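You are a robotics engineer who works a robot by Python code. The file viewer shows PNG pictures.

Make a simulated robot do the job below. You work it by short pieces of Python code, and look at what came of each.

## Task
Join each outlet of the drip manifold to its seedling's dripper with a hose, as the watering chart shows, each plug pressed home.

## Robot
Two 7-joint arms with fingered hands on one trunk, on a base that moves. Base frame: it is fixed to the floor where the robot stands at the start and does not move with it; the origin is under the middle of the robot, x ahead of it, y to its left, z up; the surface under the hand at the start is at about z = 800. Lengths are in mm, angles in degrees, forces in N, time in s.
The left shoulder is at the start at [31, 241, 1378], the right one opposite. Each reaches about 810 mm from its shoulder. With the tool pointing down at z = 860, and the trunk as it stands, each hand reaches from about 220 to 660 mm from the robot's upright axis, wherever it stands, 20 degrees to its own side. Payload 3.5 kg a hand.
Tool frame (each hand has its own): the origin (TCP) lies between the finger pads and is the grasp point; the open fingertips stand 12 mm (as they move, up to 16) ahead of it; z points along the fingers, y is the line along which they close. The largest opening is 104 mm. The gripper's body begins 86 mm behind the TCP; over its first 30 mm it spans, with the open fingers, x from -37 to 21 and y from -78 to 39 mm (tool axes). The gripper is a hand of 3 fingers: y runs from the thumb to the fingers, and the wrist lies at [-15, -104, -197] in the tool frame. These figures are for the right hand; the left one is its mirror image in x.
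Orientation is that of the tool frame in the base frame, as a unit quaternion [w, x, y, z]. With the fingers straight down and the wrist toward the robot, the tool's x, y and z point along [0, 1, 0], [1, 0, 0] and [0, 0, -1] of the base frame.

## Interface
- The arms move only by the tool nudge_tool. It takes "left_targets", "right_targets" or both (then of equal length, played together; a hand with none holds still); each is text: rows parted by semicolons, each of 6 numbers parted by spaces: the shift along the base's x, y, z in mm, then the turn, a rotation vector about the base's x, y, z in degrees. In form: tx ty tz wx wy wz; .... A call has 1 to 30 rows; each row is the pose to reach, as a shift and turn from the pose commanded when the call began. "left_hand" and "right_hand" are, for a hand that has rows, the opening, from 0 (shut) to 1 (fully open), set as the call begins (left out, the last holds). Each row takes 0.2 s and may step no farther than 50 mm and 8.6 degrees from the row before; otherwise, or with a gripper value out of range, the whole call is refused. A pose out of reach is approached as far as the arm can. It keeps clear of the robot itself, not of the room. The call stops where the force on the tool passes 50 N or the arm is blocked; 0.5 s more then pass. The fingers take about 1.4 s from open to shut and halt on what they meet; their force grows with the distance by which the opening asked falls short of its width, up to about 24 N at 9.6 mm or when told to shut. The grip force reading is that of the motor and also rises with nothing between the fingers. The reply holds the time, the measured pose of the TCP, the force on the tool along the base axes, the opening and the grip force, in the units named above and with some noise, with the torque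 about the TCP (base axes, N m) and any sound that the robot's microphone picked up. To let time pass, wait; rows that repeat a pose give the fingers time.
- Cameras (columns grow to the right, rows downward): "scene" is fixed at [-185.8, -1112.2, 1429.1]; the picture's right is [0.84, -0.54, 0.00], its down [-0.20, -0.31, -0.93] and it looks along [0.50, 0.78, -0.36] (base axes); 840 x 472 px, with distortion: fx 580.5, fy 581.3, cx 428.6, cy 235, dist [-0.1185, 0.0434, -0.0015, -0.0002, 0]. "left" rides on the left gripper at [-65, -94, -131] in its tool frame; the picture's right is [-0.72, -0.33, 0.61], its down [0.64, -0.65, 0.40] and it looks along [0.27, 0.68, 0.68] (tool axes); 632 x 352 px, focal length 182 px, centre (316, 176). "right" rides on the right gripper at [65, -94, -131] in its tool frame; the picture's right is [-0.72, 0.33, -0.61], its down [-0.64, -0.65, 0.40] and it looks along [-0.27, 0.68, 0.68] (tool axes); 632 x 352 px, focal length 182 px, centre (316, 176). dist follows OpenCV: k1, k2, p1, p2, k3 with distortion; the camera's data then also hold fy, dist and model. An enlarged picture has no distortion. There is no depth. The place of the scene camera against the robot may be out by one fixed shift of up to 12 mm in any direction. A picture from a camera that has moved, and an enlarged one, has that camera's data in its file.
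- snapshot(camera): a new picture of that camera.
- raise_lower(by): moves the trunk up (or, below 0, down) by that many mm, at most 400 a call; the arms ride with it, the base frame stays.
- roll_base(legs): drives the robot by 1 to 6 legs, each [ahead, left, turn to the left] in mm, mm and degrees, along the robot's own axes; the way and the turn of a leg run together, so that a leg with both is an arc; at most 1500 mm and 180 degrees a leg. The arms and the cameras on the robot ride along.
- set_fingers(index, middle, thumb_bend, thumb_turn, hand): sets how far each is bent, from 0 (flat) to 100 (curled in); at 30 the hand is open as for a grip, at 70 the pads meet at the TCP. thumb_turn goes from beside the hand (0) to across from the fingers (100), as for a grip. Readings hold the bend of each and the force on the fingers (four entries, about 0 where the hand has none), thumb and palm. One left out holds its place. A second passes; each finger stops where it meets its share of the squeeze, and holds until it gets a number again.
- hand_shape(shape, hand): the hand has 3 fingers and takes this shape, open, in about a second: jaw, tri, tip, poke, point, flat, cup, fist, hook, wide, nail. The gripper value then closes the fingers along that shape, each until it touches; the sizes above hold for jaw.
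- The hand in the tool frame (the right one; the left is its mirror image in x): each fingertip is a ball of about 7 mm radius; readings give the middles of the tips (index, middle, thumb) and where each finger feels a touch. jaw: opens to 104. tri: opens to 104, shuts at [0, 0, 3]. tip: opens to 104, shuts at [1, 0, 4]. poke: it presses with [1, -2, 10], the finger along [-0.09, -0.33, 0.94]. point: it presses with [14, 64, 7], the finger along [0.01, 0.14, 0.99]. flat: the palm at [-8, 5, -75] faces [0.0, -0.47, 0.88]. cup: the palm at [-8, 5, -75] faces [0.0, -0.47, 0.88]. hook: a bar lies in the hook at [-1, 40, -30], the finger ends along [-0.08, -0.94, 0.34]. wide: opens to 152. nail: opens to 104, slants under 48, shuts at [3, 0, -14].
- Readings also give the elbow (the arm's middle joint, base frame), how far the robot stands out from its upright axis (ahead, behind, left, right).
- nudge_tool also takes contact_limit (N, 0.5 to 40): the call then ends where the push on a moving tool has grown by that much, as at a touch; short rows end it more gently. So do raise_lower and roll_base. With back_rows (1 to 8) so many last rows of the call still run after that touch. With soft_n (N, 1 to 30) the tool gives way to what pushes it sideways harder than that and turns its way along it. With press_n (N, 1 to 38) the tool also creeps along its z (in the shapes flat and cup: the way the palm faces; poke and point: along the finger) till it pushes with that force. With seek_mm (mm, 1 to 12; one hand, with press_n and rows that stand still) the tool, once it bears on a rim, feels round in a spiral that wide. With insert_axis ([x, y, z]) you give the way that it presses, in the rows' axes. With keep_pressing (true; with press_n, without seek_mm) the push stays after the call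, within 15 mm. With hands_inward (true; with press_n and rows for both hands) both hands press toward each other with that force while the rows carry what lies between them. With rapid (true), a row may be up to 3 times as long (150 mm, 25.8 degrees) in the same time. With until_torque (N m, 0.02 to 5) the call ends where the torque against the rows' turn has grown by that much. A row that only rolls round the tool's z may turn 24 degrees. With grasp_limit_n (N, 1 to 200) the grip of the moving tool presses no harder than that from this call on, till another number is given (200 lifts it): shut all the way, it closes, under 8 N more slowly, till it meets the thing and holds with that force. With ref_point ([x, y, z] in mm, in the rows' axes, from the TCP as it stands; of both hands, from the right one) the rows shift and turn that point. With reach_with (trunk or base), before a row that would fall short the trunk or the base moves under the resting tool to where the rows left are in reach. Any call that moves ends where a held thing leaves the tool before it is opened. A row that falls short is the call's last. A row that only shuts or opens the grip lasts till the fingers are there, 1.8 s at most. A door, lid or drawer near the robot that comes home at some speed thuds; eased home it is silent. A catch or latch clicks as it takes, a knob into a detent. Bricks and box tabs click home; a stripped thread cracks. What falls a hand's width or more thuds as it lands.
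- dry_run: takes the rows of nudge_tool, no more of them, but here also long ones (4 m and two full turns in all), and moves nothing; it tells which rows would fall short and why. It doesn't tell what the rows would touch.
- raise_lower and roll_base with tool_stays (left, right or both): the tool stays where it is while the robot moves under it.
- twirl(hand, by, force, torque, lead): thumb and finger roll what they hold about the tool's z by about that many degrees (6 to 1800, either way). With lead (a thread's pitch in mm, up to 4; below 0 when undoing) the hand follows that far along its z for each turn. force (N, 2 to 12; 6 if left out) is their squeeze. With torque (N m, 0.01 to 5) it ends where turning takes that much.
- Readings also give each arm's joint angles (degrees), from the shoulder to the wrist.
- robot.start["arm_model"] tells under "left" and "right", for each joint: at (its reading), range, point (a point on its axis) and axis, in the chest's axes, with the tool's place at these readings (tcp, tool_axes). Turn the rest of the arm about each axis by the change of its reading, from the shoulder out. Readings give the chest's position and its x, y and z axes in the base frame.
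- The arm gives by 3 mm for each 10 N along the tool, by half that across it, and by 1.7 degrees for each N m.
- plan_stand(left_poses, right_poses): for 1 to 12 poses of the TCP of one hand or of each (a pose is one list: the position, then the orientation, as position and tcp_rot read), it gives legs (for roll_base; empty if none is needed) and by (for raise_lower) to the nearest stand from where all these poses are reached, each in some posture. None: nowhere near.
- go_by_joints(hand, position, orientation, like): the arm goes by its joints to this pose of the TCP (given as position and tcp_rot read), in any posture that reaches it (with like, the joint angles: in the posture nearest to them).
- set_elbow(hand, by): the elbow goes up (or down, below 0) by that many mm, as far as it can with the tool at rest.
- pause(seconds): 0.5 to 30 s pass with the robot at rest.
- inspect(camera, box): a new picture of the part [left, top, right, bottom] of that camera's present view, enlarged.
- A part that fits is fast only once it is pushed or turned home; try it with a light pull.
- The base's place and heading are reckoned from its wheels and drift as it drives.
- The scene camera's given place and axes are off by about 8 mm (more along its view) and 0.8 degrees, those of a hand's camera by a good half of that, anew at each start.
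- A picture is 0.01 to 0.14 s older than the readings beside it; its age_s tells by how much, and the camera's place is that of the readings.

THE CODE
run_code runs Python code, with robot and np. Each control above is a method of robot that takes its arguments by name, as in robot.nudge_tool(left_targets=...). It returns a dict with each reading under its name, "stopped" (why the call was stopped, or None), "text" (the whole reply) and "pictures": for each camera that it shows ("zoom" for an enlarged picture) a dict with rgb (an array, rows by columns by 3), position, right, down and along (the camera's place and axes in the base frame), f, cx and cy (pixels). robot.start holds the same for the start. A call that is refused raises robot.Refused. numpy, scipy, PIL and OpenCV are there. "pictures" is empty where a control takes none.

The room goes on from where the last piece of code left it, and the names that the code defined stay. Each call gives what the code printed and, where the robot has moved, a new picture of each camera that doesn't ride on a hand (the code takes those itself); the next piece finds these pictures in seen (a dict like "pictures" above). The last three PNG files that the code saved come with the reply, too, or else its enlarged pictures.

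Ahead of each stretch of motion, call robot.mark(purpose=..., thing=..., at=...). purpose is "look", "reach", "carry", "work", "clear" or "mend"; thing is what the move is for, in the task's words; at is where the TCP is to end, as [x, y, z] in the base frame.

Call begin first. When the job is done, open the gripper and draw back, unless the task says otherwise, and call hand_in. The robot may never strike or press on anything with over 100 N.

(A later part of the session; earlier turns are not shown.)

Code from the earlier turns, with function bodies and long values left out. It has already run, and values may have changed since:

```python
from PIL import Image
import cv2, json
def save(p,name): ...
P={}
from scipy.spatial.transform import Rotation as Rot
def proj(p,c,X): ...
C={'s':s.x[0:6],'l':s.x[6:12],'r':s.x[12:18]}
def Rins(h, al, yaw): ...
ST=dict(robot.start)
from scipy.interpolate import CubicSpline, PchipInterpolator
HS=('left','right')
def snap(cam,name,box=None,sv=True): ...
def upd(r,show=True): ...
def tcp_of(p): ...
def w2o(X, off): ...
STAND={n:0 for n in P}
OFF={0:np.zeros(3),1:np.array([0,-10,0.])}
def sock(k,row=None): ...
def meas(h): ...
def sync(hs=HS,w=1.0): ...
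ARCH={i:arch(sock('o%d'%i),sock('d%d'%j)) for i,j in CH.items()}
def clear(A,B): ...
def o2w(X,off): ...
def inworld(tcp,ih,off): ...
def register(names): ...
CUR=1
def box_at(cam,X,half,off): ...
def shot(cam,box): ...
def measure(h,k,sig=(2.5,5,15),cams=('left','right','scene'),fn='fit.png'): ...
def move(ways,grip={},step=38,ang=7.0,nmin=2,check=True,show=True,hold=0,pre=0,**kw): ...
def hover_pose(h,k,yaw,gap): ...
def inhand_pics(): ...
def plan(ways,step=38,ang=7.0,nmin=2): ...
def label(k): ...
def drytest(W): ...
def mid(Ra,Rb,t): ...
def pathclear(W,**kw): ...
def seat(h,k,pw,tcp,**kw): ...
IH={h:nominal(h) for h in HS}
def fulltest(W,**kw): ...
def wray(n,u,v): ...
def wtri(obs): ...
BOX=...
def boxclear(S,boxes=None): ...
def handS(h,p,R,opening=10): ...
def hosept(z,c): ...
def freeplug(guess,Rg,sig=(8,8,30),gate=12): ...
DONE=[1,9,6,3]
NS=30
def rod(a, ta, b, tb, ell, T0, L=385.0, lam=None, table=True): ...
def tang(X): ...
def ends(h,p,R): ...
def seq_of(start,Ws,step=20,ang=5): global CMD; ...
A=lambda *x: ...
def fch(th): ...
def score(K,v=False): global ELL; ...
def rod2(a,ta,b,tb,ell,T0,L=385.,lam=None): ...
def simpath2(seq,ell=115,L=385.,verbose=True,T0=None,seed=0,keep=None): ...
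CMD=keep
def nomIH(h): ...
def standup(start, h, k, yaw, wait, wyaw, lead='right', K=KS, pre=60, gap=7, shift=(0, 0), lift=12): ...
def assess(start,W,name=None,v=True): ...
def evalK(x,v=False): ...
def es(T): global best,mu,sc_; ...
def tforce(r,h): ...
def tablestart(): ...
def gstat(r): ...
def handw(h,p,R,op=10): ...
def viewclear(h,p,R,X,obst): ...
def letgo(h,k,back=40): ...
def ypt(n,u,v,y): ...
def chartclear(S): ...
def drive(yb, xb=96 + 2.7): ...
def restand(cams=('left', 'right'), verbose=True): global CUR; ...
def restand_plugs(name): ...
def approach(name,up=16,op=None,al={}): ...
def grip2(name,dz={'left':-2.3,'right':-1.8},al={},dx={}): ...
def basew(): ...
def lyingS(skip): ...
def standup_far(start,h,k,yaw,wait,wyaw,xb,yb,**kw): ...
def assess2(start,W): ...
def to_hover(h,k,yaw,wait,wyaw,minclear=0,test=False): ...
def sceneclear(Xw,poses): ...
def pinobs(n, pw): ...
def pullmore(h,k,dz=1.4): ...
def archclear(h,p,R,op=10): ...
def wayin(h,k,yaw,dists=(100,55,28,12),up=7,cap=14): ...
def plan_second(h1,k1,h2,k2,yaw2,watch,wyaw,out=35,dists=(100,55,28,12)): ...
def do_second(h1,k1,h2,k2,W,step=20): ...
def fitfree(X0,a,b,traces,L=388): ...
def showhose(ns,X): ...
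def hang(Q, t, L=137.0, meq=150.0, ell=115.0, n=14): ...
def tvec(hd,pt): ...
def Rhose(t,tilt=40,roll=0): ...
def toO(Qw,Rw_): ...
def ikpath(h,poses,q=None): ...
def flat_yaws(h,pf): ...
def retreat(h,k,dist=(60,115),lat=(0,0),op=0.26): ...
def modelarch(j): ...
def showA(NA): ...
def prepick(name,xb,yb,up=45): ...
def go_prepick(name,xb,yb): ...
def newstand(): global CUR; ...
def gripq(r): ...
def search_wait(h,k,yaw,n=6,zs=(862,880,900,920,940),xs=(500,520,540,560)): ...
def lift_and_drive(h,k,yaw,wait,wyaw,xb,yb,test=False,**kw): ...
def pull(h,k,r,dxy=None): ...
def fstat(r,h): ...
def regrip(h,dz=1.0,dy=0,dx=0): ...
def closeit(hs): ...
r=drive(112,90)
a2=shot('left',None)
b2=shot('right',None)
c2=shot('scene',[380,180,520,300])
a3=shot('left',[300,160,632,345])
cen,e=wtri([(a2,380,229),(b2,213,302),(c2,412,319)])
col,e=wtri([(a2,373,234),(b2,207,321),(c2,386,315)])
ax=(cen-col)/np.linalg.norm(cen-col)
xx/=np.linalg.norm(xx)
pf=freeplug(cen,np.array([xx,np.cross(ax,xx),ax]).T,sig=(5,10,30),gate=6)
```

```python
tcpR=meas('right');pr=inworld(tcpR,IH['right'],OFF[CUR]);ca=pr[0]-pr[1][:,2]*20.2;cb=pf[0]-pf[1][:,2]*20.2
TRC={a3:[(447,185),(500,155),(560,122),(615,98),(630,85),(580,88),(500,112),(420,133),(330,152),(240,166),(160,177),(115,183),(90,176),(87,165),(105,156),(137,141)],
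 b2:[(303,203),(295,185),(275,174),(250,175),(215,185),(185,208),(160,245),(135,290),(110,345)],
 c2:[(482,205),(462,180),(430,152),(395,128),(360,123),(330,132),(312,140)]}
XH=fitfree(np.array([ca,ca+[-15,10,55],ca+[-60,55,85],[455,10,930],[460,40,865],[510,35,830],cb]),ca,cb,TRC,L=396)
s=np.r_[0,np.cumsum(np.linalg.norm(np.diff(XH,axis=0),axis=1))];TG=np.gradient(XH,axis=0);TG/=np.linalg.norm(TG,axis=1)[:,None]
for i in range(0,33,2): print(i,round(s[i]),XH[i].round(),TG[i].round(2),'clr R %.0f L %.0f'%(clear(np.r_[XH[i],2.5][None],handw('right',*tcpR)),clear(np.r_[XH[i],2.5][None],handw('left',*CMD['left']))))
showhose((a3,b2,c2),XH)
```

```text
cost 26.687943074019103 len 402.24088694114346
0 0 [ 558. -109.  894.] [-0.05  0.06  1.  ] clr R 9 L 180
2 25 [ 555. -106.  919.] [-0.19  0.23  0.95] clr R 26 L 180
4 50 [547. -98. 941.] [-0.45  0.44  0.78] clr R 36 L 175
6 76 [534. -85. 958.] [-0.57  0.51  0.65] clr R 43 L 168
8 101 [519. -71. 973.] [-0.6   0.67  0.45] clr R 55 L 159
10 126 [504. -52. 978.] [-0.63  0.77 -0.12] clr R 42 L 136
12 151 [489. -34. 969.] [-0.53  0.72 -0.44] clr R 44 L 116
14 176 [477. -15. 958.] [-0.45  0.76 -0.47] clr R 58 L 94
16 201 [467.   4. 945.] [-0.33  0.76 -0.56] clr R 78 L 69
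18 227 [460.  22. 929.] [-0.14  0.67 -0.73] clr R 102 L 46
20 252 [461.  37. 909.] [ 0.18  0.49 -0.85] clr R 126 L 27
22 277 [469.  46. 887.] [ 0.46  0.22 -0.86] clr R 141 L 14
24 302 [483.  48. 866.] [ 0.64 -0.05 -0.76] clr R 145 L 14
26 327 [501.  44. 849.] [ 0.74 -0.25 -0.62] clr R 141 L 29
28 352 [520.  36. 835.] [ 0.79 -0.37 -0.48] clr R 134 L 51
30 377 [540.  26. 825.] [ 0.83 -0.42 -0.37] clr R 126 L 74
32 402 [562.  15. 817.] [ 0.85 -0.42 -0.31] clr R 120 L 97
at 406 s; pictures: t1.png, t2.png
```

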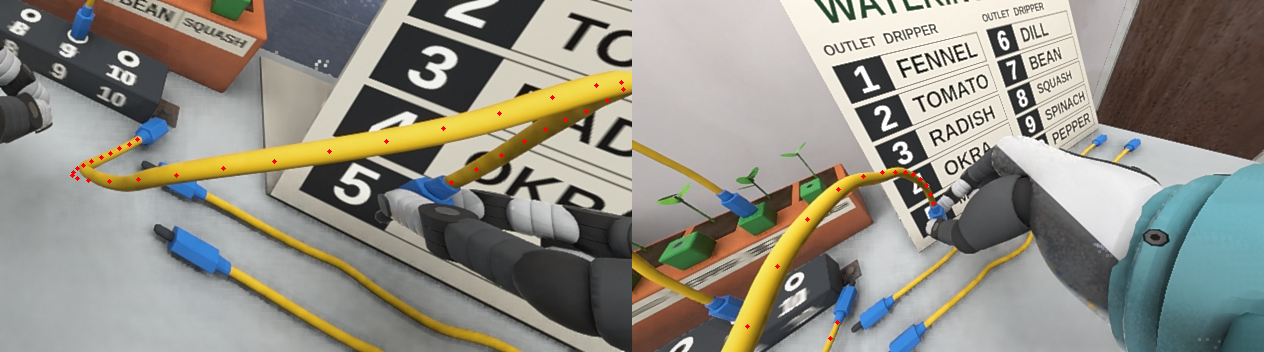

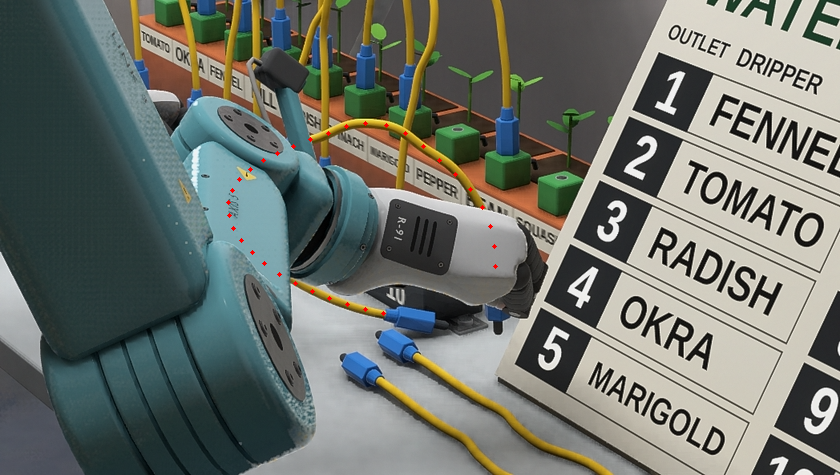

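```python
def Rtan(h,t,al,yaw):
    t=np.array(t,float)/np.linalg.norm(t);w=np.cross([0,0,-1.],t);w=w/max(np.linalg.norm(w),1e-9)*np.arccos(-t[2])
    return Rot.from_rotvec(w).as_matrix()@Rins(h,al,yaw)
i0=23;Q0=XH[i0];t0=TG[i0];print(s[i0],Q0,t0)
HS5=np.c_[XH,np.full(33,2.5)];far=np.abs(np.arange(33)-i0)>1
for al in (55,40,25):
  for yaw in (30,45,60,75,90):
    g=toO(Q0,Rtan('left',t0,al,yaw));lat=g[1][:,2]-t0*(g[1][:,2]@t0);lat/=np.linalg.norm(lat);pre=(g[0]-lat*24,g[1])
    S=handw('left',*g,op=16);t=drytest({'left':[pre,g]})
    print(al,yaw,'hose %.0f'%clear(S,HS5[far]),'R %.0f'%clear(S,handw('right',*tcpR)),'table %.0f'%boxclear(S,BOX[2:3]),'turn %.0f'%np.degrees(Rot.from_matrix(g[1]@CMD['left'][1].T).magnitude()),pre[0].round(),t[:100])
```

```text
289.26654280931274 [475.42915908  47.76118104 876.41812809] [ 0.56286786  0.08209088 -0.82246025]
55 30 hose 14 R 45 table 60 turn 29 [454.  51. 867.] every row is in reach
55 45 hose 14 R 70 table 58 turn 28 [457.  56. 870.] every row is in reach
55 60 hose 13 R 95 table 57 turn 34 [462.  60. 873.] every row is in reach
55 75 hose 12 R 118 table 57 turn 44 [467.  62. 877.] every row is in reach
55 90 hose 11 R 126 table 57 turn 57 [472.  62. 880.] every row is in reach
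40 30 hose 17 R 80 table 37 turn 37 [454.  51. 866.] left hand would fall short: row 1, 2 (row 1: joint 7 at its end (1 is at the shoulder); short by 6.0
40 45 hose 17 R 108 table 42 turn 35 [457.  56. 869.] every row is in reach
40 60 hose 16 R 133 table 52 turn 38 [462.  60. 873.] every row is in reach
40 75 hose 15 R 137 table 57 turn 46 [467.  62. 876.] every row is in reach
40 90 hose 14 R 133 table 57 turn 57 [472.  63. 880.] every row is in reach
25 30 hose 17 R 116 table 5 turn 48 [454.  51. 866.] left hand would fall short: row 1, 2 (row 1: joint 7 at its end (1 is at the shoulder); short by 20.
25 45 hose 18 R 131 table 10 turn 45 [457.  57. 869.] left hand would fall short: row 1, 2 (row 1: joint 7 at its end (1 is at the shoulder); short by 15.
25 60 hose 17 R 135 table 19 turn 47 [462.  60. 872.] left hand would fall short: row 1, 2 (row 1: joint 7 at its end (1 is at the shoulder); short by 12.
25 75 hose 17 R 137 table 32 turn 53 [467.  63. 876.] every row is in reach
25 90 hose 16 R 133 table 53 turn 61 [473.  63. 880.] every row is in reach
at 406 s; pictures: scene
```

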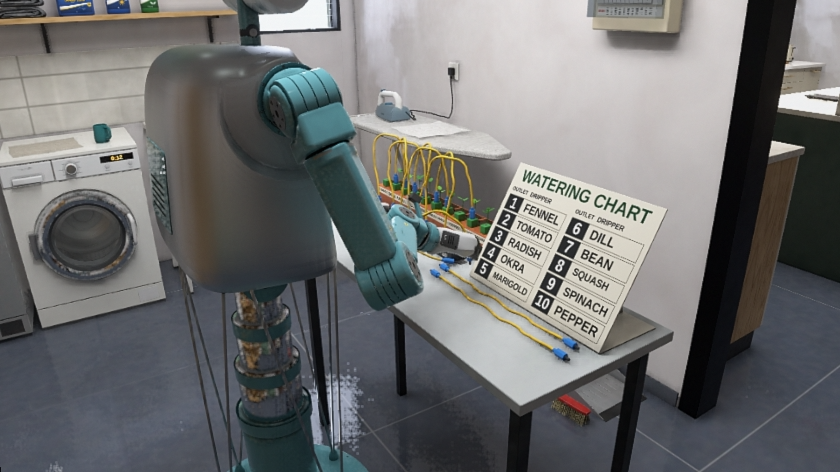

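```python
def dup(n): m=n+'x';P[m]=P[n];STAND[m]=STAND[n];return m
TRC[dup(c2)]=[(292,282),(330,298),(383,313)];TRC[dup(b2)]=[(207,321),(201,337),(196,350)]
XH=fitfree(XH,ca,cb,TRC,L=396);TG=np.gradient(XH,axis=0);TG/=np.linalg.norm(TG,axis=1)[:,None];Q0=XH[i0];t0=TG[i0];print(Q0,t0);HS5=np.c_[XH,np.full(33,2.5)]
g=toO(Q0,Rtan('left',t0,45,60));lat=g[1][:,2]-t0*(g[1][:,2]@t0);lat/=np.linalg.norm(lat);pre=(g[0]-lat*26,g[1]);c=CMD['left']
W={'left':[(0.5*(c[0]+pre[0])+[0,12,0],mid(c[1],g[1],0.5)),pre]}
cl=[round(clear(handw('left',*q,op=min(26,4+6*i)),HS5)) for i,q in enumerate(plan(W,14,7)['left'])];t=fulltest(W,step=14);print(cl,t)
assert min(cl)>3 and 'short' not in t
robot.mark(purpose='mend',thing='pinch the hose whose plug slipped',at=g[0].round().tolist())
r=move(W,grip={'left':0.24},step=14,show=False);gstat(r);sync(['left'],w=0.5)
ns=[shot('left',box_at('left',Q0,60,OFF[CUR])),shot('right',[0,150,316,352]),shot('scene',[380,180,520,300])];showhose(ns,XH)
```

```text
cost 35.29211936886461 len 401.7852284343121
[475.59339029  47.59047226 876.10561847] [ 0.54975188  0.10376792 -0.8288577 ]
[17, 17, 18, 19, 20, 21, 21] every row is in reach
  [('l', [460.4, 61.3, 871.9], 0.0, 0.1, None, [0.1, -0.9, 0.8]), ('r', [550.4, -123.7, 878.1], 8.7, 8.5, [[1.2, 8.3, 3.2], None, [-0.8, -6.5, 3.4]], [0.0, 0.5, 0.1])]
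at 408 s; pictures: scene, t1.png, t2.png
```

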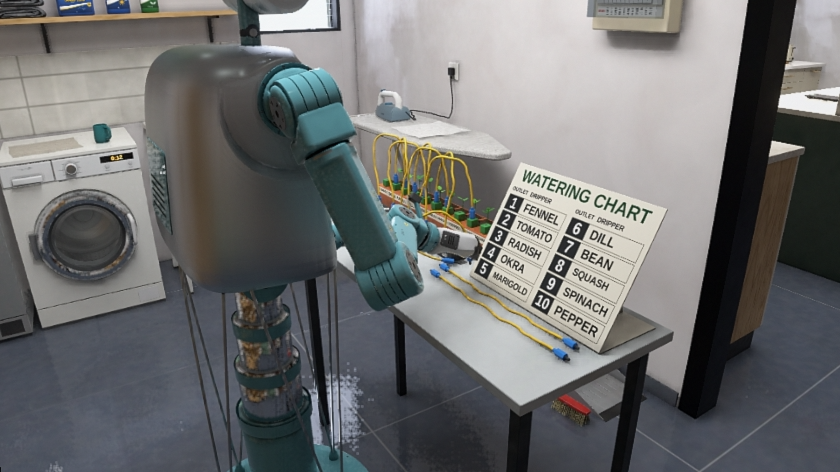

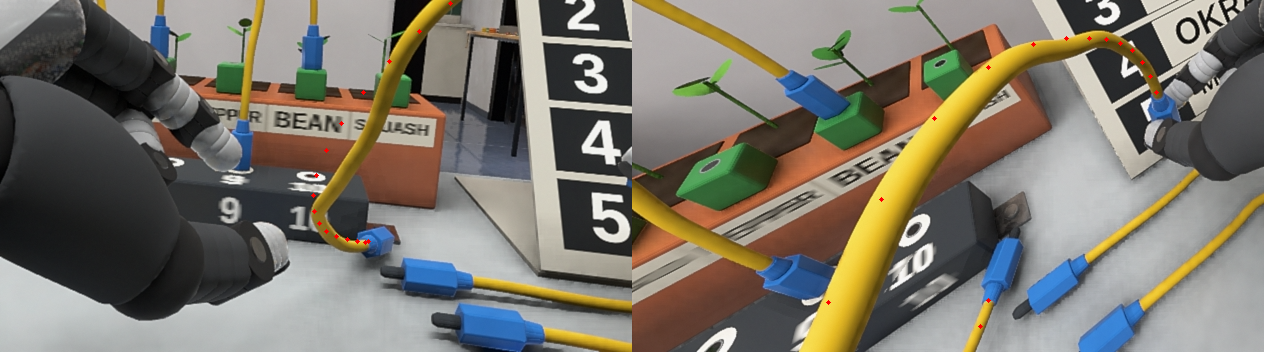

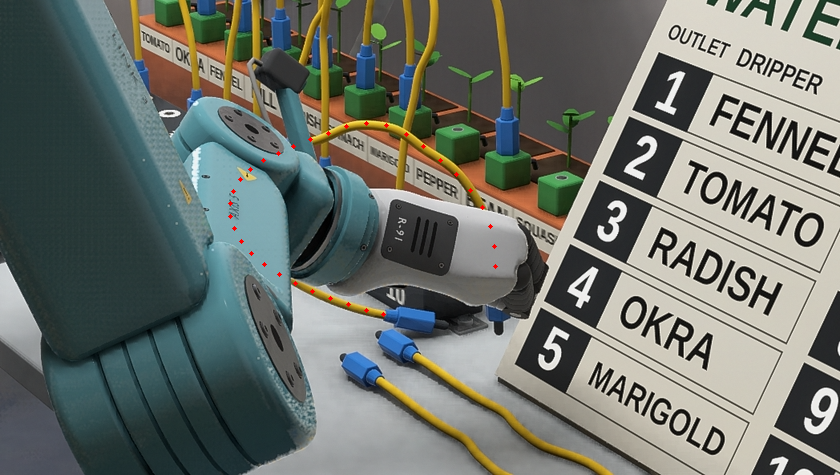

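```python
register([ns[0]])
TRC[ns[0]]=[(450,0),(425,22),(400,55),(388,90),(375,128),(355,162),(335,188),(321,208),(320,226),(330,242),(348,246),(365,243)]
for it in range(2): XH=fitfree(XH,ca,cb,TRC,L=396)
TG=np.gradient(XH,axis=0);TG/=np.linalg.norm(TG,axis=1)[:,None];Q0=XH[i0];t0=TG[i0];print(XH[20:27].round(1),TG[20:27].round(2));HS5=np.c_[XH,np.full(33,2.5)]
showhose([ns[0],a3,ns[2]],XH)
```

```text
cost 47.52745301912972 len 395.25424299879387
cost 44.21399879978974 len 394.6661021353891
[[465.7  27.2 909. ]
 [469.2  29.4 897.4]
 [473.7  32.5 886.4]
 [479.3  36.6 876.2]
 [485.9  40.4 866.5]
 [493.6  42.6 857.2]
 [502.2  42.6 848.4]] [[ 0.24  0.21 -0.95]
 [ 0.33  0.22 -0.92]
 [ 0.41  0.29 -0.86]
 [ 0.5   0.32 -0.81]
 [ 0.58  0.25 -0.77]
 [ 0.67  0.09 -0.74]
 [ 0.73 -0.1  -0.68]]
at 408 s; pictures: t1.png, t2.png
```

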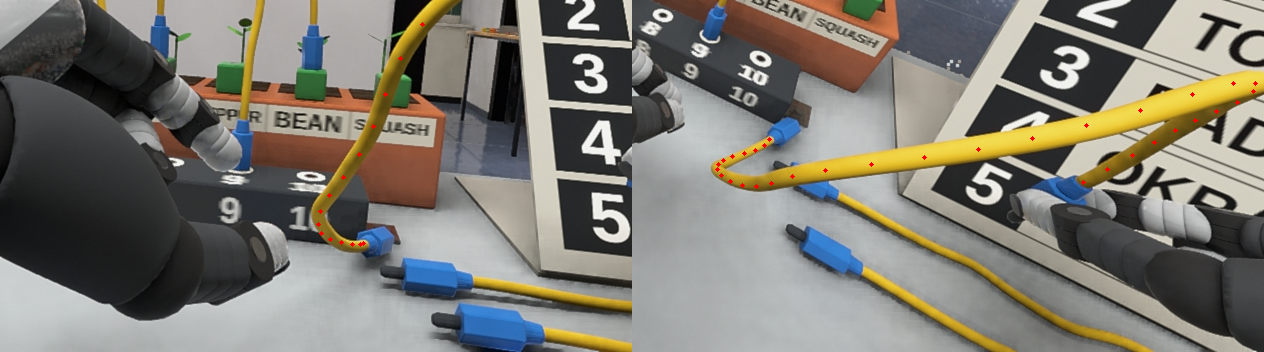

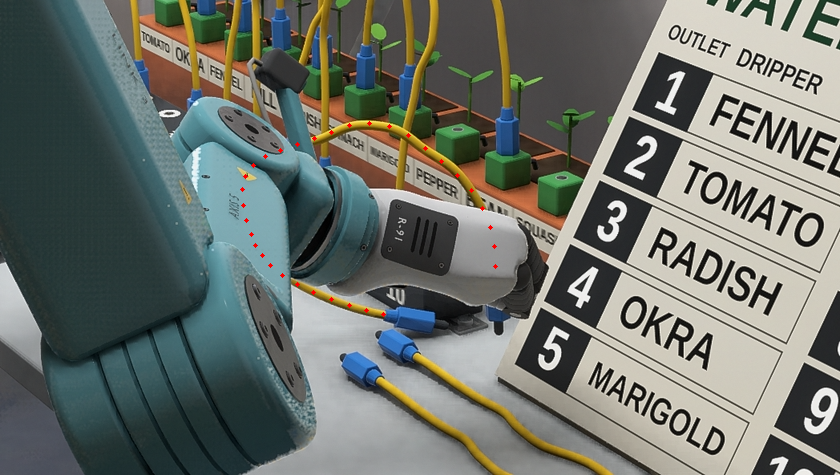

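```python
i0=24;Q0=XH[i0];t0=TG[i0]*0.6+TG[i0-1]*0.2+TG[i0+1]*0.2;t0/=np.linalg.norm(t0)
g=toO(Q0,Rtan('left',t0,45,60));lat=g[1][:,2]-t0*(g[1][:,2]@t0);lat/=np.linalg.norm(lat)
e=0.5*(meas('left')[0]+np.array(ST['left_position']))-CMD['left'][0]
W={'left':[(g[0]-lat*14-0.6*e,g[1]),(g[0]-0.6*e,g[1])]};t=fulltest(W,step=12);print(t);assert 'short' not in t
r=move(W,step=12,show=False);gstat(r)
n=shot('left',[275,175,380,245]);im=np.asarray(P[n]['rgb']).astype(np.uint8).copy();tp,Rt=tcp_of(P[n])
for y in (-6,-3,0,3,6):
    uv=proj(P[n],C['l'],tp+Rt@np.array([0,y,3.0]))[0];cv2.circle(im,(int(uv[0]),int(uv[1])),4 if y==0 else 2,(255,0,0),-1)
Image.fromarray(im).save('z1.png')
```

```text
every row is in reach
  [('l', [483.1, 30.5, 869.1], 0.0, 0.0, None, [0.5, 1.3, -0.4]), ('r', [550.4, -123.7, 878.1], 8.7, 8.8, [[1.8, 7.2, 3.4], None, [1.5, -7.1, 3.0]], [-0.2, -0.3, -0.7])]
at 410 s; pictures: scene, z1.png
```

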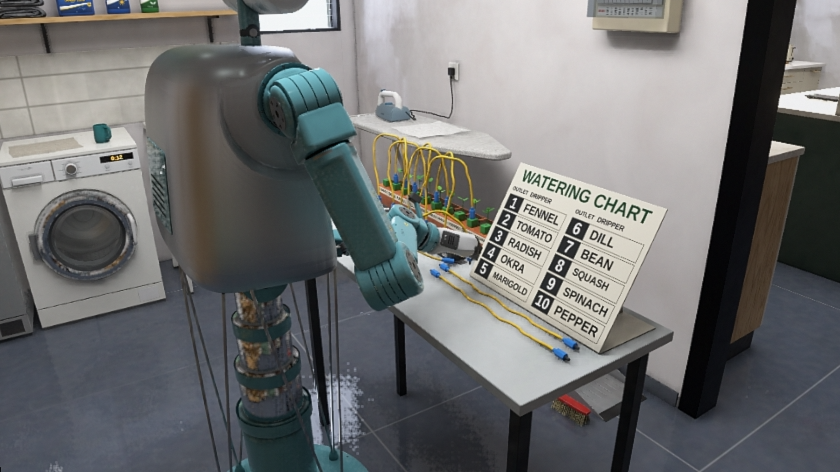

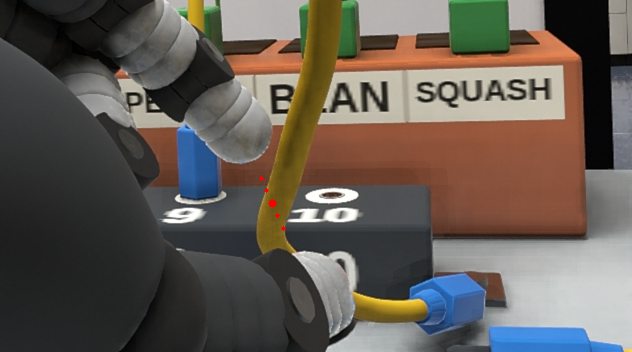

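```python
off=OFF[CUR];Q1=np.array([552,196,995.]);t1=np.array([-0.08,0.17,-0.98])
L1=toO(Q1,Rtan('left',t1,45,60));c=CMD['left'];cr=CMD['right']
p,R=hover_pose('right','o10',35,7);d=-R[:,2]*[1,1,0];d/=np.linalg.norm(d)
W={'left':[(w2o([480,75,925],off)[0],mid(c[1],L1[1],0.25)),(w2o([505,145,980],off)[0],mid(c[1],L1[1],0.65)),(L1[0]+[-8,-8,0],L1[1]),L1],
   'right':[(cr[0]+[0,25,0],cr[1]),(p+d*62+[0,0,12],R),(p+d*16+[0,0,8],R),(p,R)]}
o=pathclear(W);t=fulltest(W,step=24);print(t,min(chartclear(handw('right',*q)) for q in plan(W,12,3)['right']))
seq=seq_of(dict(CMD),[W],14,5);T0=tang(w2o(CubicSpline(np.arange(25),XH[:25])(np.linspace(0,24,NS+1)),off))[0];out=[]
for s_ in seq:
    a,aa=ends('right',*s_['right']);pl,Rl=s_['left'];tl=Rl@np.array([0.707,0,0.707])
    X,T0,Ma,Mb,lam=rod(a,-aa,pl+Rl@[0,0,2.5],tl,115,T0,L=296);out.append((round(Ma@s_['right'][1][:,1]),round(clear(handS('right',*s_['right']),np.c_[X[3:],np.full(28,2.5)]))))
print(out)
```

```text
clearance {'left': (np.float64(59.7), 7, [552.0, 185.0, 997.0]), 'right': (np.float64(23.6), 9, [618.0, 27.0, 865.0]), 'hands': 67}
every row is in reach 40.045101874475925
[(5, 28), (5, 28), (5, 28), (5, 27), (5, 26), (4, 25), (4, 25), (4, 25), (4, 26), (4, 27), (4, 27), (4, 27), (3, 27), (3, 27), (2, 27), (1, 27), (1, 28), (0, 28), (-1, 28), (-1, 28), (-1, 28)]
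at 410 s; pictures: scene
```

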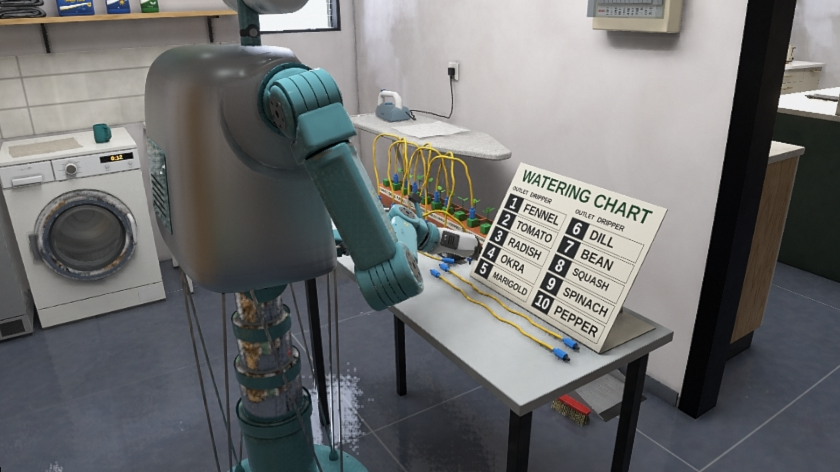

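```python
r=upd(robot.nudge_tool(left_targets='; '.join(['0 0 0 0 0 0']*3),left_hand=0,grasp_limit_n=200),False);gstat(r);print(r['left_fingertips'],r['left_gripper_force'])
n=shot('left',[275,175,380,245]);save(P[n],'z1.png')
assert r['right_finger forces'][0]>5
robot.mark(purpose='carry',thing='hose plug to '+label('o10'),at=p.round().tolist())
r=move(W,step=24,show=False);gstat(r);print(r['left_joint angles']);sync(w=0.5)
pw,tcp,ns=measure('right','o10');dx=pinobs(ns[-1],pw)
_=snap('scene','s',[370,150,500,280])
```

```text
[('l', [482.8, 30.7, 869.2], 0.0, 0.0, None, [-0.7, -0.2, -0.7]), ('r', [550.4, -123.7, 878.1], 8.8, 8.8, [[1.1, 8.1, 3.8], None, [1.2, -6.8, 3.3]], [-0.1, -0.4, -1.1])]
[[-1.0, 7.2, 5.5], [8.8, -3.6, -51.2], [-0.1, -8.9, 3.5]] 23.8
  [('l', [552.6, 183.0, 998.5], 0.1, 0.0, None, [0.1, 0.3, -1.3]), ('r', [617.5, 25.8, 863.4], 9.0, 8.9, [[0.6, 7.8, 4.5], None, [1.5, -7.8, 3.8]], [0.2, 0.5, 0.8])]
[27.5, 48.1, -40.4, 129.7, 16.9, -73.6, 97.4]
 reg left [0.3, -0.2, 0.3, 0.1, 0.0, -0.0] 6 0.17
 reg right [-0.1, -0.7, -0.4, 0.1, -0.1, 0.1] 4 0.16
 reg scene [0.2, -0.0, 0.7, 0.0, -0.0, 0.0] 4 0.24
 fit d [ 0.5  0.3  0.9 -0.5  2.6 -0.1] sd [0.1 0.1 0.1 0.5 0.7 1.9] cost 12.9 [('l1197', 90), ('r1203', 90), ('s1209', 36)]
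 tip-socket [ 0.4  -1.94  6.09] axis tilt [ 1.2 -2.7]
 in hand [-0.2 -0.7  5.3] [-0.771  0.046  0.635] tcp [617.8  26.  863.1] cmd [618.1  26.6 864. ]
 pin offset -0.05 mm, contrast 78/186
at 415 s; pictures: scene, z1.png, fit.png, s.png
```

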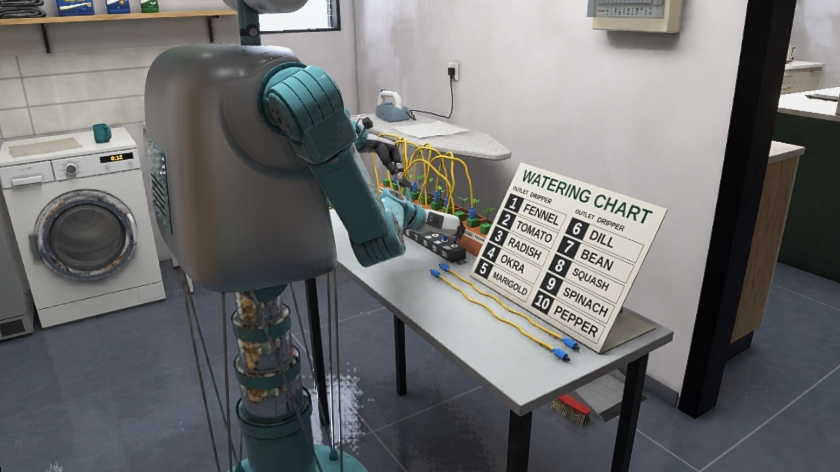

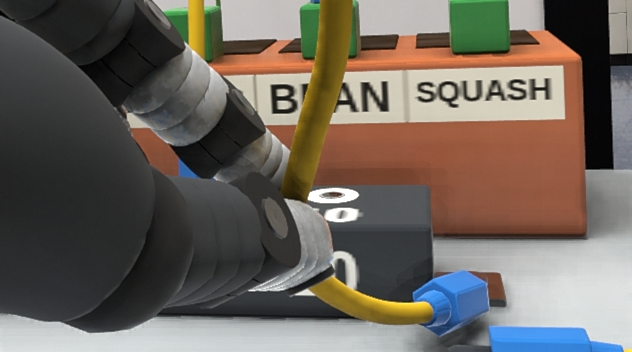

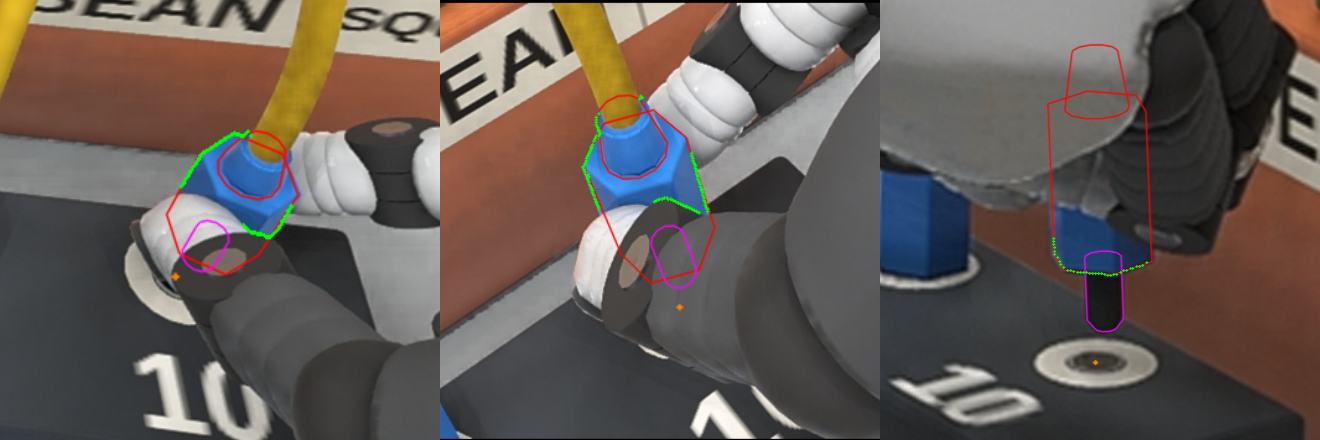

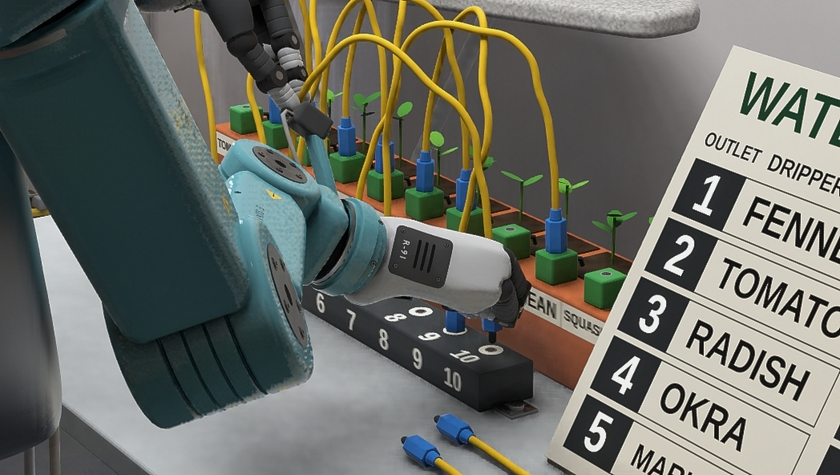

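```python
good,pw,tcp,r=seat('right','o10',pw,tcp);gstat(r)
a2=shot('left',None);b2=shot('right',None);c2=shot('scene',[350,125,490,255])
for n_,f in ((a2,'l.png'),(b2,'r.png')): save(P[n_],f)
```

```text
! heard: snap
 press right o10 snap True F [-0.2, -3.4, 16.6] z 845.1 cmd 835.4 None
 pull F [-0.3, 0.2, -3.2] z 847.3 []
 reg left [0.4, -0.2, 0.4, 0.1, 0.0, -0.0] 6 0.2
 reg right [-0.7, 0.8, 1.0, -0.1, -0.1, -0.1] 3 0.33
 reg scene [0.0, -0.1, -0.1, -0.0, -0.0, -0.0] 2 0.09
 fit d [ 0.4  0.8 -2.4 -1.6  2.1 -6.1] sd [0.1 0.1 0.1 0.6 0.6 1.6] cost 11.6 [('l1210', 90), ('r1216', 90), ('s1222', 45)]
 tip-socket [ -0.42  -0.8  -10.21] axis tilt [-0. -3.]
 in hand [-1.5 -1.1  7.4] [-0.786  0.084  0.613] tcp [617.2  26.3 849.1] cmd [617.7  27.8 847.4]
 SEATED
  [('l', [554.2, 182.1, 997.3], 0.1, 0.0, None, [0.3, -0.4, -0.5]), ('r', [618.2, 25.8, 847.3], 14.2, 14.1, [[1.3, 7.7, 3.5], None, [-0.1, -7.2, 2.2]], [-0.3, 0.2, -3.2])]
at 420 s; pictures: scene, fit.png, l.png, r.png
```

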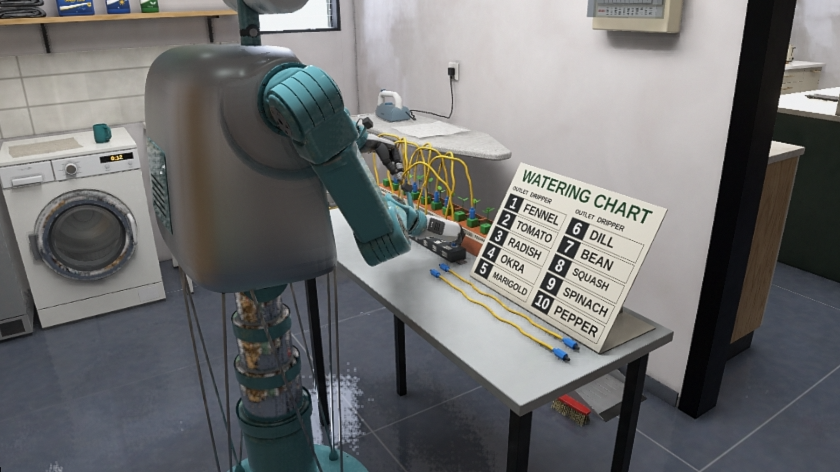

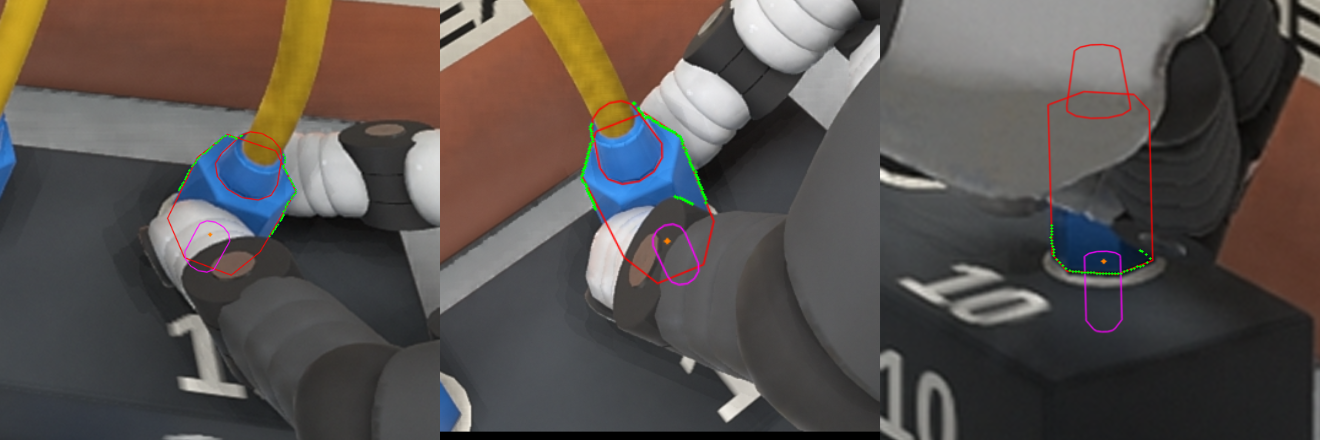

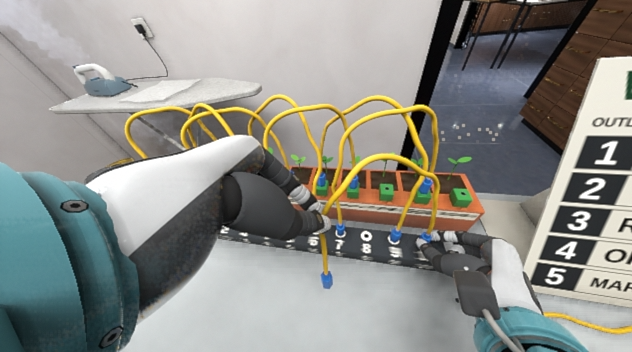

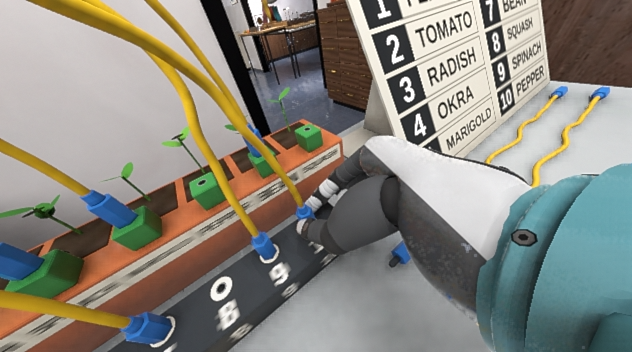

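```python
a3=shot('left',[290,120,460,300]);save(P[a3],'l.png');save(P[c2],'s.png')
Ql=o2w(CMD['left'][0]+CMD['left'][1]@[0,-1,3.5],OFF[CUR])[0];print(Ql)
def inner(Q,t,L=296,j=10):
    a=sock('o%d'%j)+[0,0,32];tt=np.linspace(0,1,NS+1)[:,None];Y=a+(Q-a)*tt+np.array([0,0,100])*np.sin(np.pi*tt)
    return rod(a,np.array([0,0,1.]),Q,np.array(t)/np.linalg.norm(t),115,tang(Y)[0],L=L)[0]
XI=inner(Ql,t1);print(XI[::3].round().tolist());showhose([a3,b2,c2],XI)
```

```text
[552.32650138 193.31987054 994.56700943]
[[623.0, 43.0, 863.0], [622.0, 45.0, 892.0], [620.0, 49.0, 922.0], [616.0, 58.0, 950.0], [611.0, 69.0, 976.0], [603.0, 85.0, 1000.0], [594.0, 106.0, 1019.0], [582.0, 130.0, 1031.0], [570.0, 156.0, 1033.0], [558.0, 180.0, 1020.0], [552.0, 193.0, 995.0]]
at 420 s; pictures: s.png, t1.png, t2.png
```

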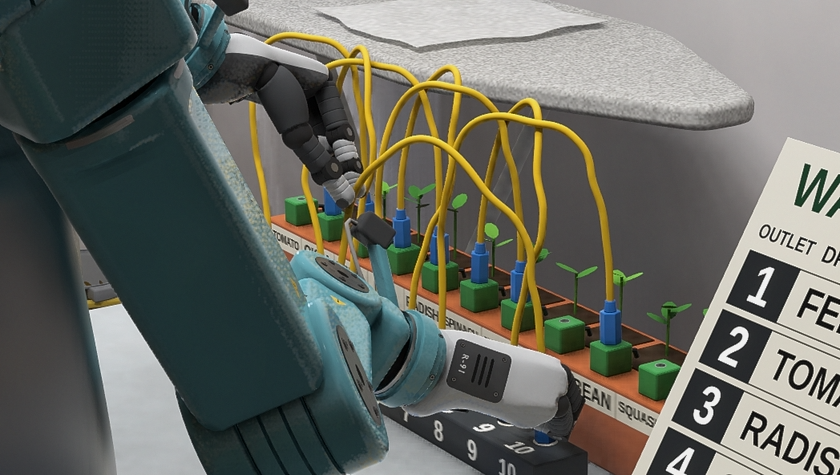

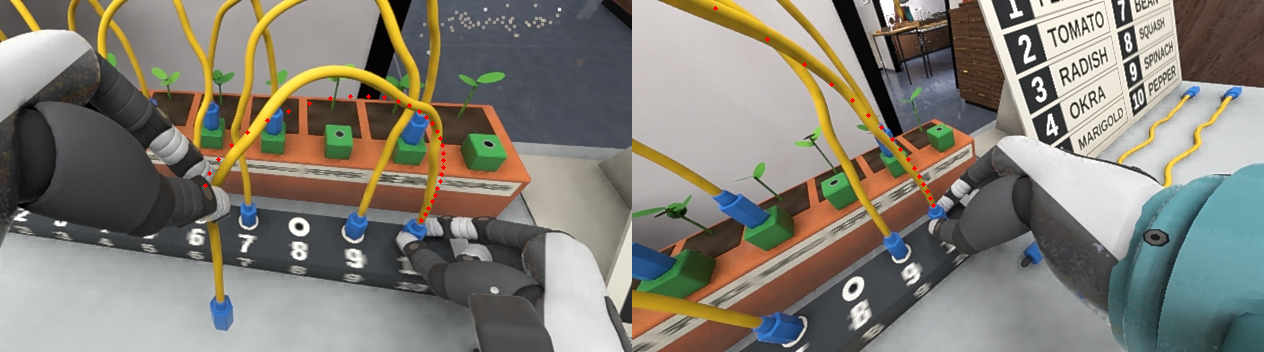

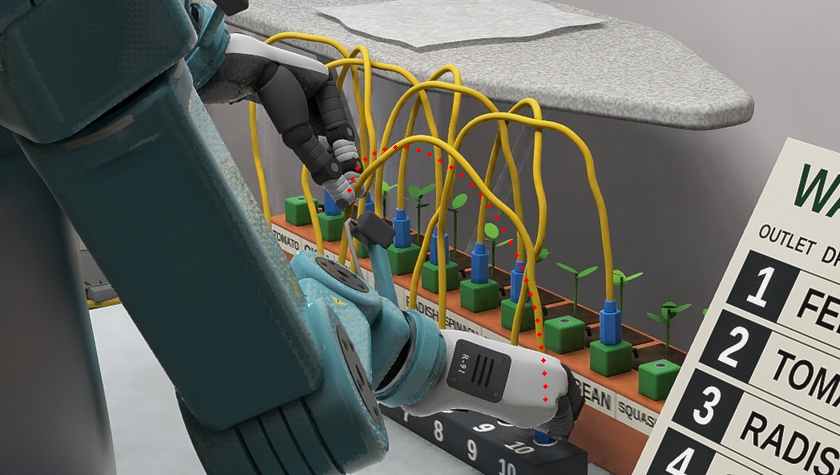

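```python
for n_ in (a3,b2,c2): register([n_])
TRC={a3:[(421,218),(432,185),(436,150),(430,115),(405,95),(370,77),(335,70),(300,78),(270,105),(245,140),(225,170)],
 c2:[(540,345),(537,300),(528,255),(520,222),(490,195),(460,160),(435,143),(412,139),(388,152),(368,175),(358,190)],
 b2:[(303,203),(280,172),(245,130),(215,88),(165,45),(110,10)]}
XI=fitfree(XI,sock('o10')+[0,0,32],Ql,TRC,L=296);showhose([a3,b2,c2],XI)
TI=np.gradient(XI,axis=0);TI/=np.linalg.norm(TI,axis=1)[:,None];sI=np.r_[0,np.cumsum(np.linalg.norm(np.diff(XI,axis=0),axis=1))]
for i in range(20,33,2): print(i,round(sI[i]),XI[i].round(),TI[i].round(2))
o,d=wray(a3,222,313);ts=np.linspace(200,400,400);pts=o+ts[:,None]*d;pc=pts[np.abs(np.linalg.norm(pts-Ql,axis=1)-118).argmin()];print('plug about',pc.round())
def Rfrom(t,zdir,h):
    # closing axis across the hose, tool z as near zdir as may be
    y=np.cross(t,zdir);y/=np.linalg.norm(y);return y
res=[]
for i in (24,26,27):
    Q,t=XI[i],TI[i]
    for hd in (30,45,60,75,90,105):
        for pt in (20,40,60,80):
            z=tvec(hd,-pt)
            if abs(z@t)>0.75: continue
            y=np.cross(t,z);y/=np.linalg.norm(y)
            for sg in (1,-1):
                R=np.array([np.cross(sg*y,z),sg*y,z]).T
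                if np.degrees(Rot.from_matrix(R@CMD['right'][1].T).magnitude())>100: continue
                g=toO(Q,R);S=handw('right',*g,op=20);far=np.abs(np.arange(33)-i)>2
                cl=(clear(S,np.c_[XI,np.full(33,2.5)][far]),clear(S,handw('left',*CMD['left'],op=20)),min(clear(S,ARCH[j]) for j in DONE))
                if cl[0]<3 or cl[1]<8 or cl[2]<12: continue
                p1,R1=CMD['right'];tt_=drytest({'right':[(p1+[-70,-20,40],R1),(g[0]-g[1][:,2]*50,g[1]),g]})
                res.append((i,hd,pt,sg,np.round(cl).tolist(),R[:,1].round(2).tolist(),tt_[:75]))
for x in res: print(x)
```

```text
cost 26.658303759698466 len 302.5377904066173
20 189 [ 601.  114. 1025.] [-0.18  0.83  0.53]
22 208 [ 597.  131. 1034.] [-0.3   0.89  0.35]
24 227 [ 589.  147. 1038.] [-0.52  0.85  0.02]
26 246 [ 578.  162. 1034.] [-0.61  0.65 -0.45]
28 265 [ 568.  172. 1022.] [-0.47  0.49 -0.74]
30 284 [ 560.  181. 1007.] [-0.39  0.54 -0.75]
32 303 [552. 193. 995.] [-0.42  0.69 -0.59]
plug about [528. 189. 879.]
(24, 30, 20, 1, [16.0, 14.0, 43.0], [-0.3, -0.16, -0.94], "right hand would fall short: row 2, 3 (row 2: the arm would meet the robot'")
(24, 30, 20, -1, [16.0, 45.0, 43.0], [0.3, 0.16, 0.94], 'every row is in reach')
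(24, 30, 40, 1, [17.0, 26.0, 38.0], [-0.55, -0.33, -0.77], "right hand would fall short: row 2, 3 (row 2: the arm would meet the robot'")
(24, 30, 40, -1, [16.0, 45.0, 38.0], [0.55, 0.33, 0.77], 'every row is in reach')
(24, 30, 60, 1, [17.0, 45.0, 33.0], [-0.74, -0.45, -0.5], "right hand would fall short: row 2, 3 (row 2: the arm would meet the robot'")
(24, 30, 60, -1, [17.0, 19.0, 34.0], [0.74, 0.45, 0.5], 'every row is in reach')
(24, 30, 80, 1, [18.0, 54.0, 30.0], [-0.84, -0.51, -0.17], "right hand would fall short: row 2, 3 (row 2: the arm would meet the robot'")
(24, 45, 20, 1, [16.0, 44.0, 43.0], [-0.31, -0.17, -0.94], "right hand would fall short: row 2, 3 (row 2: the arm would meet the robot'")
(24, 45, 20, -1, [16.0, 48.0, 43.0], [0.31, 0.17, 0.94], 'every row is in reach')
(24, 45, 40, 1, [16.0, 50.0, 37.0], [-0.56, -0.33, -0.76], 'right hand would fall short: row 2, 3 (row 2: joint 6, 7 at its end (1 is a')
(24, 45, 40, -1, [16.0, 50.0, 38.0], [0.56, 0.33, 0.76], 'every row is in reach')
(24, 45, 60, 1, [17.0, 53.0, 33.0], [-0.75, -0.45, -0.49], "right hand would fall short: row 2, 3 (row 2: the arm would meet the robot'")
(24, 45, 60, -1, [17.0, 24.0, 33.0], [0.75, 0.45, 0.49], 'every row is in reach')
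(24, 45, 80, 1, [18.0, 54.0, 29.0], [-0.84, -0.51, -0.17], "right hand would fall short: row 2, 3 (row 2: the arm would meet the robot'")
(24, 60, 20, 1, [13.0, 49.0, 42.0], [-0.34, -0.19, -0.92], 'every row is in reach')
(24, 60, 20, -1, [15.0, 48.0, 43.0], [0.34, 0.19, 0.92], 'every row is in reach')
(24, 60, 40, 1, [16.0, 51.0, 37.0], [-0.6, -0.35, -0.72], 'right hand would fall short: row 2, 3 (row 2: joint 6, 7 at its end (1 is a')
(24, 60, 40, -1, [16.0, 50.0, 37.0], [0.6, 0.35, 0.72], 'every row is in reach')
(24, 60, 60, 1, [17.0, 53.0, 32.0], [-0.76, -0.46, -0.45], "right hand would fall short: row 2, 3 (row 2: the arm would meet the robot'")
(24, 60, 60, -1, [17.0, 31.0, 33.0], [0.76, 0.46, 0.45], 'every row is in reach')
(24, 60, 80, 1, [18.0, 54.0, 29.0], [-0.84, -0.52, -0.15], "right hand would fall short: row 2, 3 (row 2: the arm would meet the robot'")
(24, 75, 20, 1, [10.0, 49.0, 41.0], [-0.4, -0.23, -0.89], 'every row is in reach')
(24, 75, 40, 1, [14.0, 51.0, 35.0], [-0.65, -0.39, -0.65], 'right hand would fall short: row 2, 3 (row 2: joint 6, 7 at its end (1 is a')
(24, 75, 40, -1, [16.0, 51.0, 36.0], [0.65, 0.39, 0.65], 'every row is in reach')
(24, 75, 60, 1, [17.0, 53.0, 32.0], [-0.79, -0.48, -0.38], 'right hand would fall short: row 2, 3 (row 2: joint 6, 7 at its end (1 is a')
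(24, 75, 60, -1, [17.0, 39.0, 32.0], [0.79, 0.48, 0.38], 'every row is in reach')
(24, 90, 40, -1, [17.0, 51.0, 27.0], [0.73, 0.44, 0.52], 'every row is in reach')
(24, 90, 60, -1, [18.0, 47.0, 25.0], [0.82, 0.5, 0.29], 'every row is in reach')
(24, 90, 80, -1, [19.0, 8.0, 24.0], [0.85, 0.52, 0.09], 'every row is in reach')
(24, 105, 40, -1, [15.0, 53.0, 16.0], [0.81, 0.49, 0.32], 'every row is in reach')
(24, 105, 60, -1, [18.0, 53.0, 18.0], [0.84, 0.51, 0.16], 'every row is in reach')
(24, 105, 80, -1, [19.0, 13.0, 22.0], [0.85, 0.52, 0.05], 'every row is in reach')
(26, 30, 60, 1, [17.0, 27.0, 44.0], [-0.47, -0.76, -0.45], "right hand would fall short: row 2, 3 (row 2: the arm would meet the robot'")
(26, 30, 80, 1, [18.0, 31.0, 39.0], [-0.66, -0.73, -0.17], "right hand would fall short: row 2, 3 (row 2: the arm would meet the robot'")
(26, 45, 60, 1, [16.0, 32.0, 45.0], [-0.44, -0.75, -0.49], "right hand would fall short: row 2, 3 (row 2: the arm would meet the robot'")
(26, 45, 80, 1, [18.0, 31.0, 39.0], [-0.66, -0.74, -0.17], "right hand would fall short: row 2, 3 (row 2: the arm would meet the robot'")
(26, 60, 20, 1, [12.0, 37.0, 49.0], [0.16, -0.46, -0.87], 'every row is in reach')
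(26, 60, 40, 1, [13.0, 30.0, 51.0], [-0.14, -0.65, -0.75], 'every row is in reach')
(26, 60, 60, 1, [15.0, 32.0, 45.0], [-0.43, -0.75, -0.5], 'right hand would fall short: row 2, 3 (row 2: joint 6, 7 at its end (1 is a')
(26, 60, 80, 1, [18.0, 31.0, 39.0], [-0.66, -0.73, -0.17], "right hand would fall short: row 2, 3 (row 2: the arm would meet the robot'")
(26, 75, 20, 1, [7.0, 37.0, 48.0], [0.23, -0.4, -0.89], 'every row is in reach')
(26, 75, 40, 1, [9.0, 34.0, 52.0], [-0.11, -0.63, -0.76], 'every row is in reach')
(26, 75, 60, 1, [14.0, 32.0, 45.0], [-0.44, -0.75, -0.49], 'right hand would fall short: row 2, 3 (row 2: joint 6, 7 at its end (1 is a')
(26, 75, 80, 1, [18.0, 31.0, 39.0], [-0.66, -0.73, -0.15], "right hand would fall short: row 2, 3 (row 2: the arm would meet the robot'")
(26, 90, 60, 1, [12.0, 32.0, 44.0], [-0.48, -0.76, -0.44], 'right hand would fall short: row 2, 3 (row 2: joint 2 at its end (1 is at t')
(26, 90, 80, 1, [18.0, 31.0, 39.0], [-0.68, -0.72, -0.13], "right hand would fall short: row 2, 3 (row 2: the arm would meet the robot'")
(26, 105, 80, 1, [18.0, 31.0, 38.0], [-0.69, -0.71, -0.09], "right hand would fall short: row 2, 3 (row 2: the arm would meet the robot'")
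(27, 30, 60, 1, [17.0, 16.0, 49.0], [-0.35, -0.84, -0.42], "right hand would fall short: row 2, 3 (row 2: the arm would meet the robot'")
(27, 30, 80, 1, [18.0, 21.0, 44.0], [-0.6, -0.79, -0.16], "right hand would fall short: row 2, 3 (row 2: the arm would meet the robot'")
(27, 45, 60, 1, [16.0, 21.0, 51.0], [-0.3, -0.83, -0.46], "right hand would fall short: row 2, 3 (row 2: the arm would meet the robot'")
(27, 45, 80, 1, [18.0, 21.0, 44.0], [-0.59, -0.79, -0.17], "right hand would fall short: row 2, 3 (row 2: the arm would meet the robot'")
(27, 60, 20, 1, [13.0, 27.0, 49.0], [0.36, -0.53, -0.77], 'every row is in reach')
(27, 60, 40, 1, [12.0, 11.0, 55.0], [0.08, -0.72, -0.69], 'every row is in reach')
(27, 60, 60, 1, [14.0, 21.0, 51.0], [-0.26, -0.83, -0.49], 'right hand would fall short: row 2, 3 (row 2: joint 6, 7 at its end (1 is a')
(27, 60, 80, 1, [17.0, 21.0, 44.0], [-0.59, -0.79, -0.17], "right hand would fall short: row 2, 3 (row 2: the arm would meet the robot'")
(27, 75, 20, 1, [6.0, 29.0, 47.0], [0.47, -0.42, -0.78], 'every row is in reach')
(27, 75, 40, 1, [9.0, 25.0, 53.0], [0.16, -0.67, -0.72], 'every row is in reach')
(27, 75, 60, 1, [12.0, 21.0, 52.0], [-0.25, -0.83, -0.5], 'right hand would fall short: row 3 (row 3: joint 2 at its end (1 is at the ')
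(27, 75, 80, 1, [17.0, 21.0, 44.0], [-0.6, -0.79, -0.16], "right hand would fall short: row 2, 3 (row 2: the arm would meet the robot'")
(27, 90, 80, 1, [17.0, 21.0, 44.0], [-0.61, -0.78, -0.14], "right hand would fall short: row 2, 3 (row 2: the arm would meet the robot'")
(27, 105, 80, 1, [17.0, 21.0, 43.0], [-0.64, -0.76, -0.1], "right hand would fall short: row 2, 3 (row 2: the arm would meet the robot'")
at 420 s; pictures: scene, t1.png, t2.png
```

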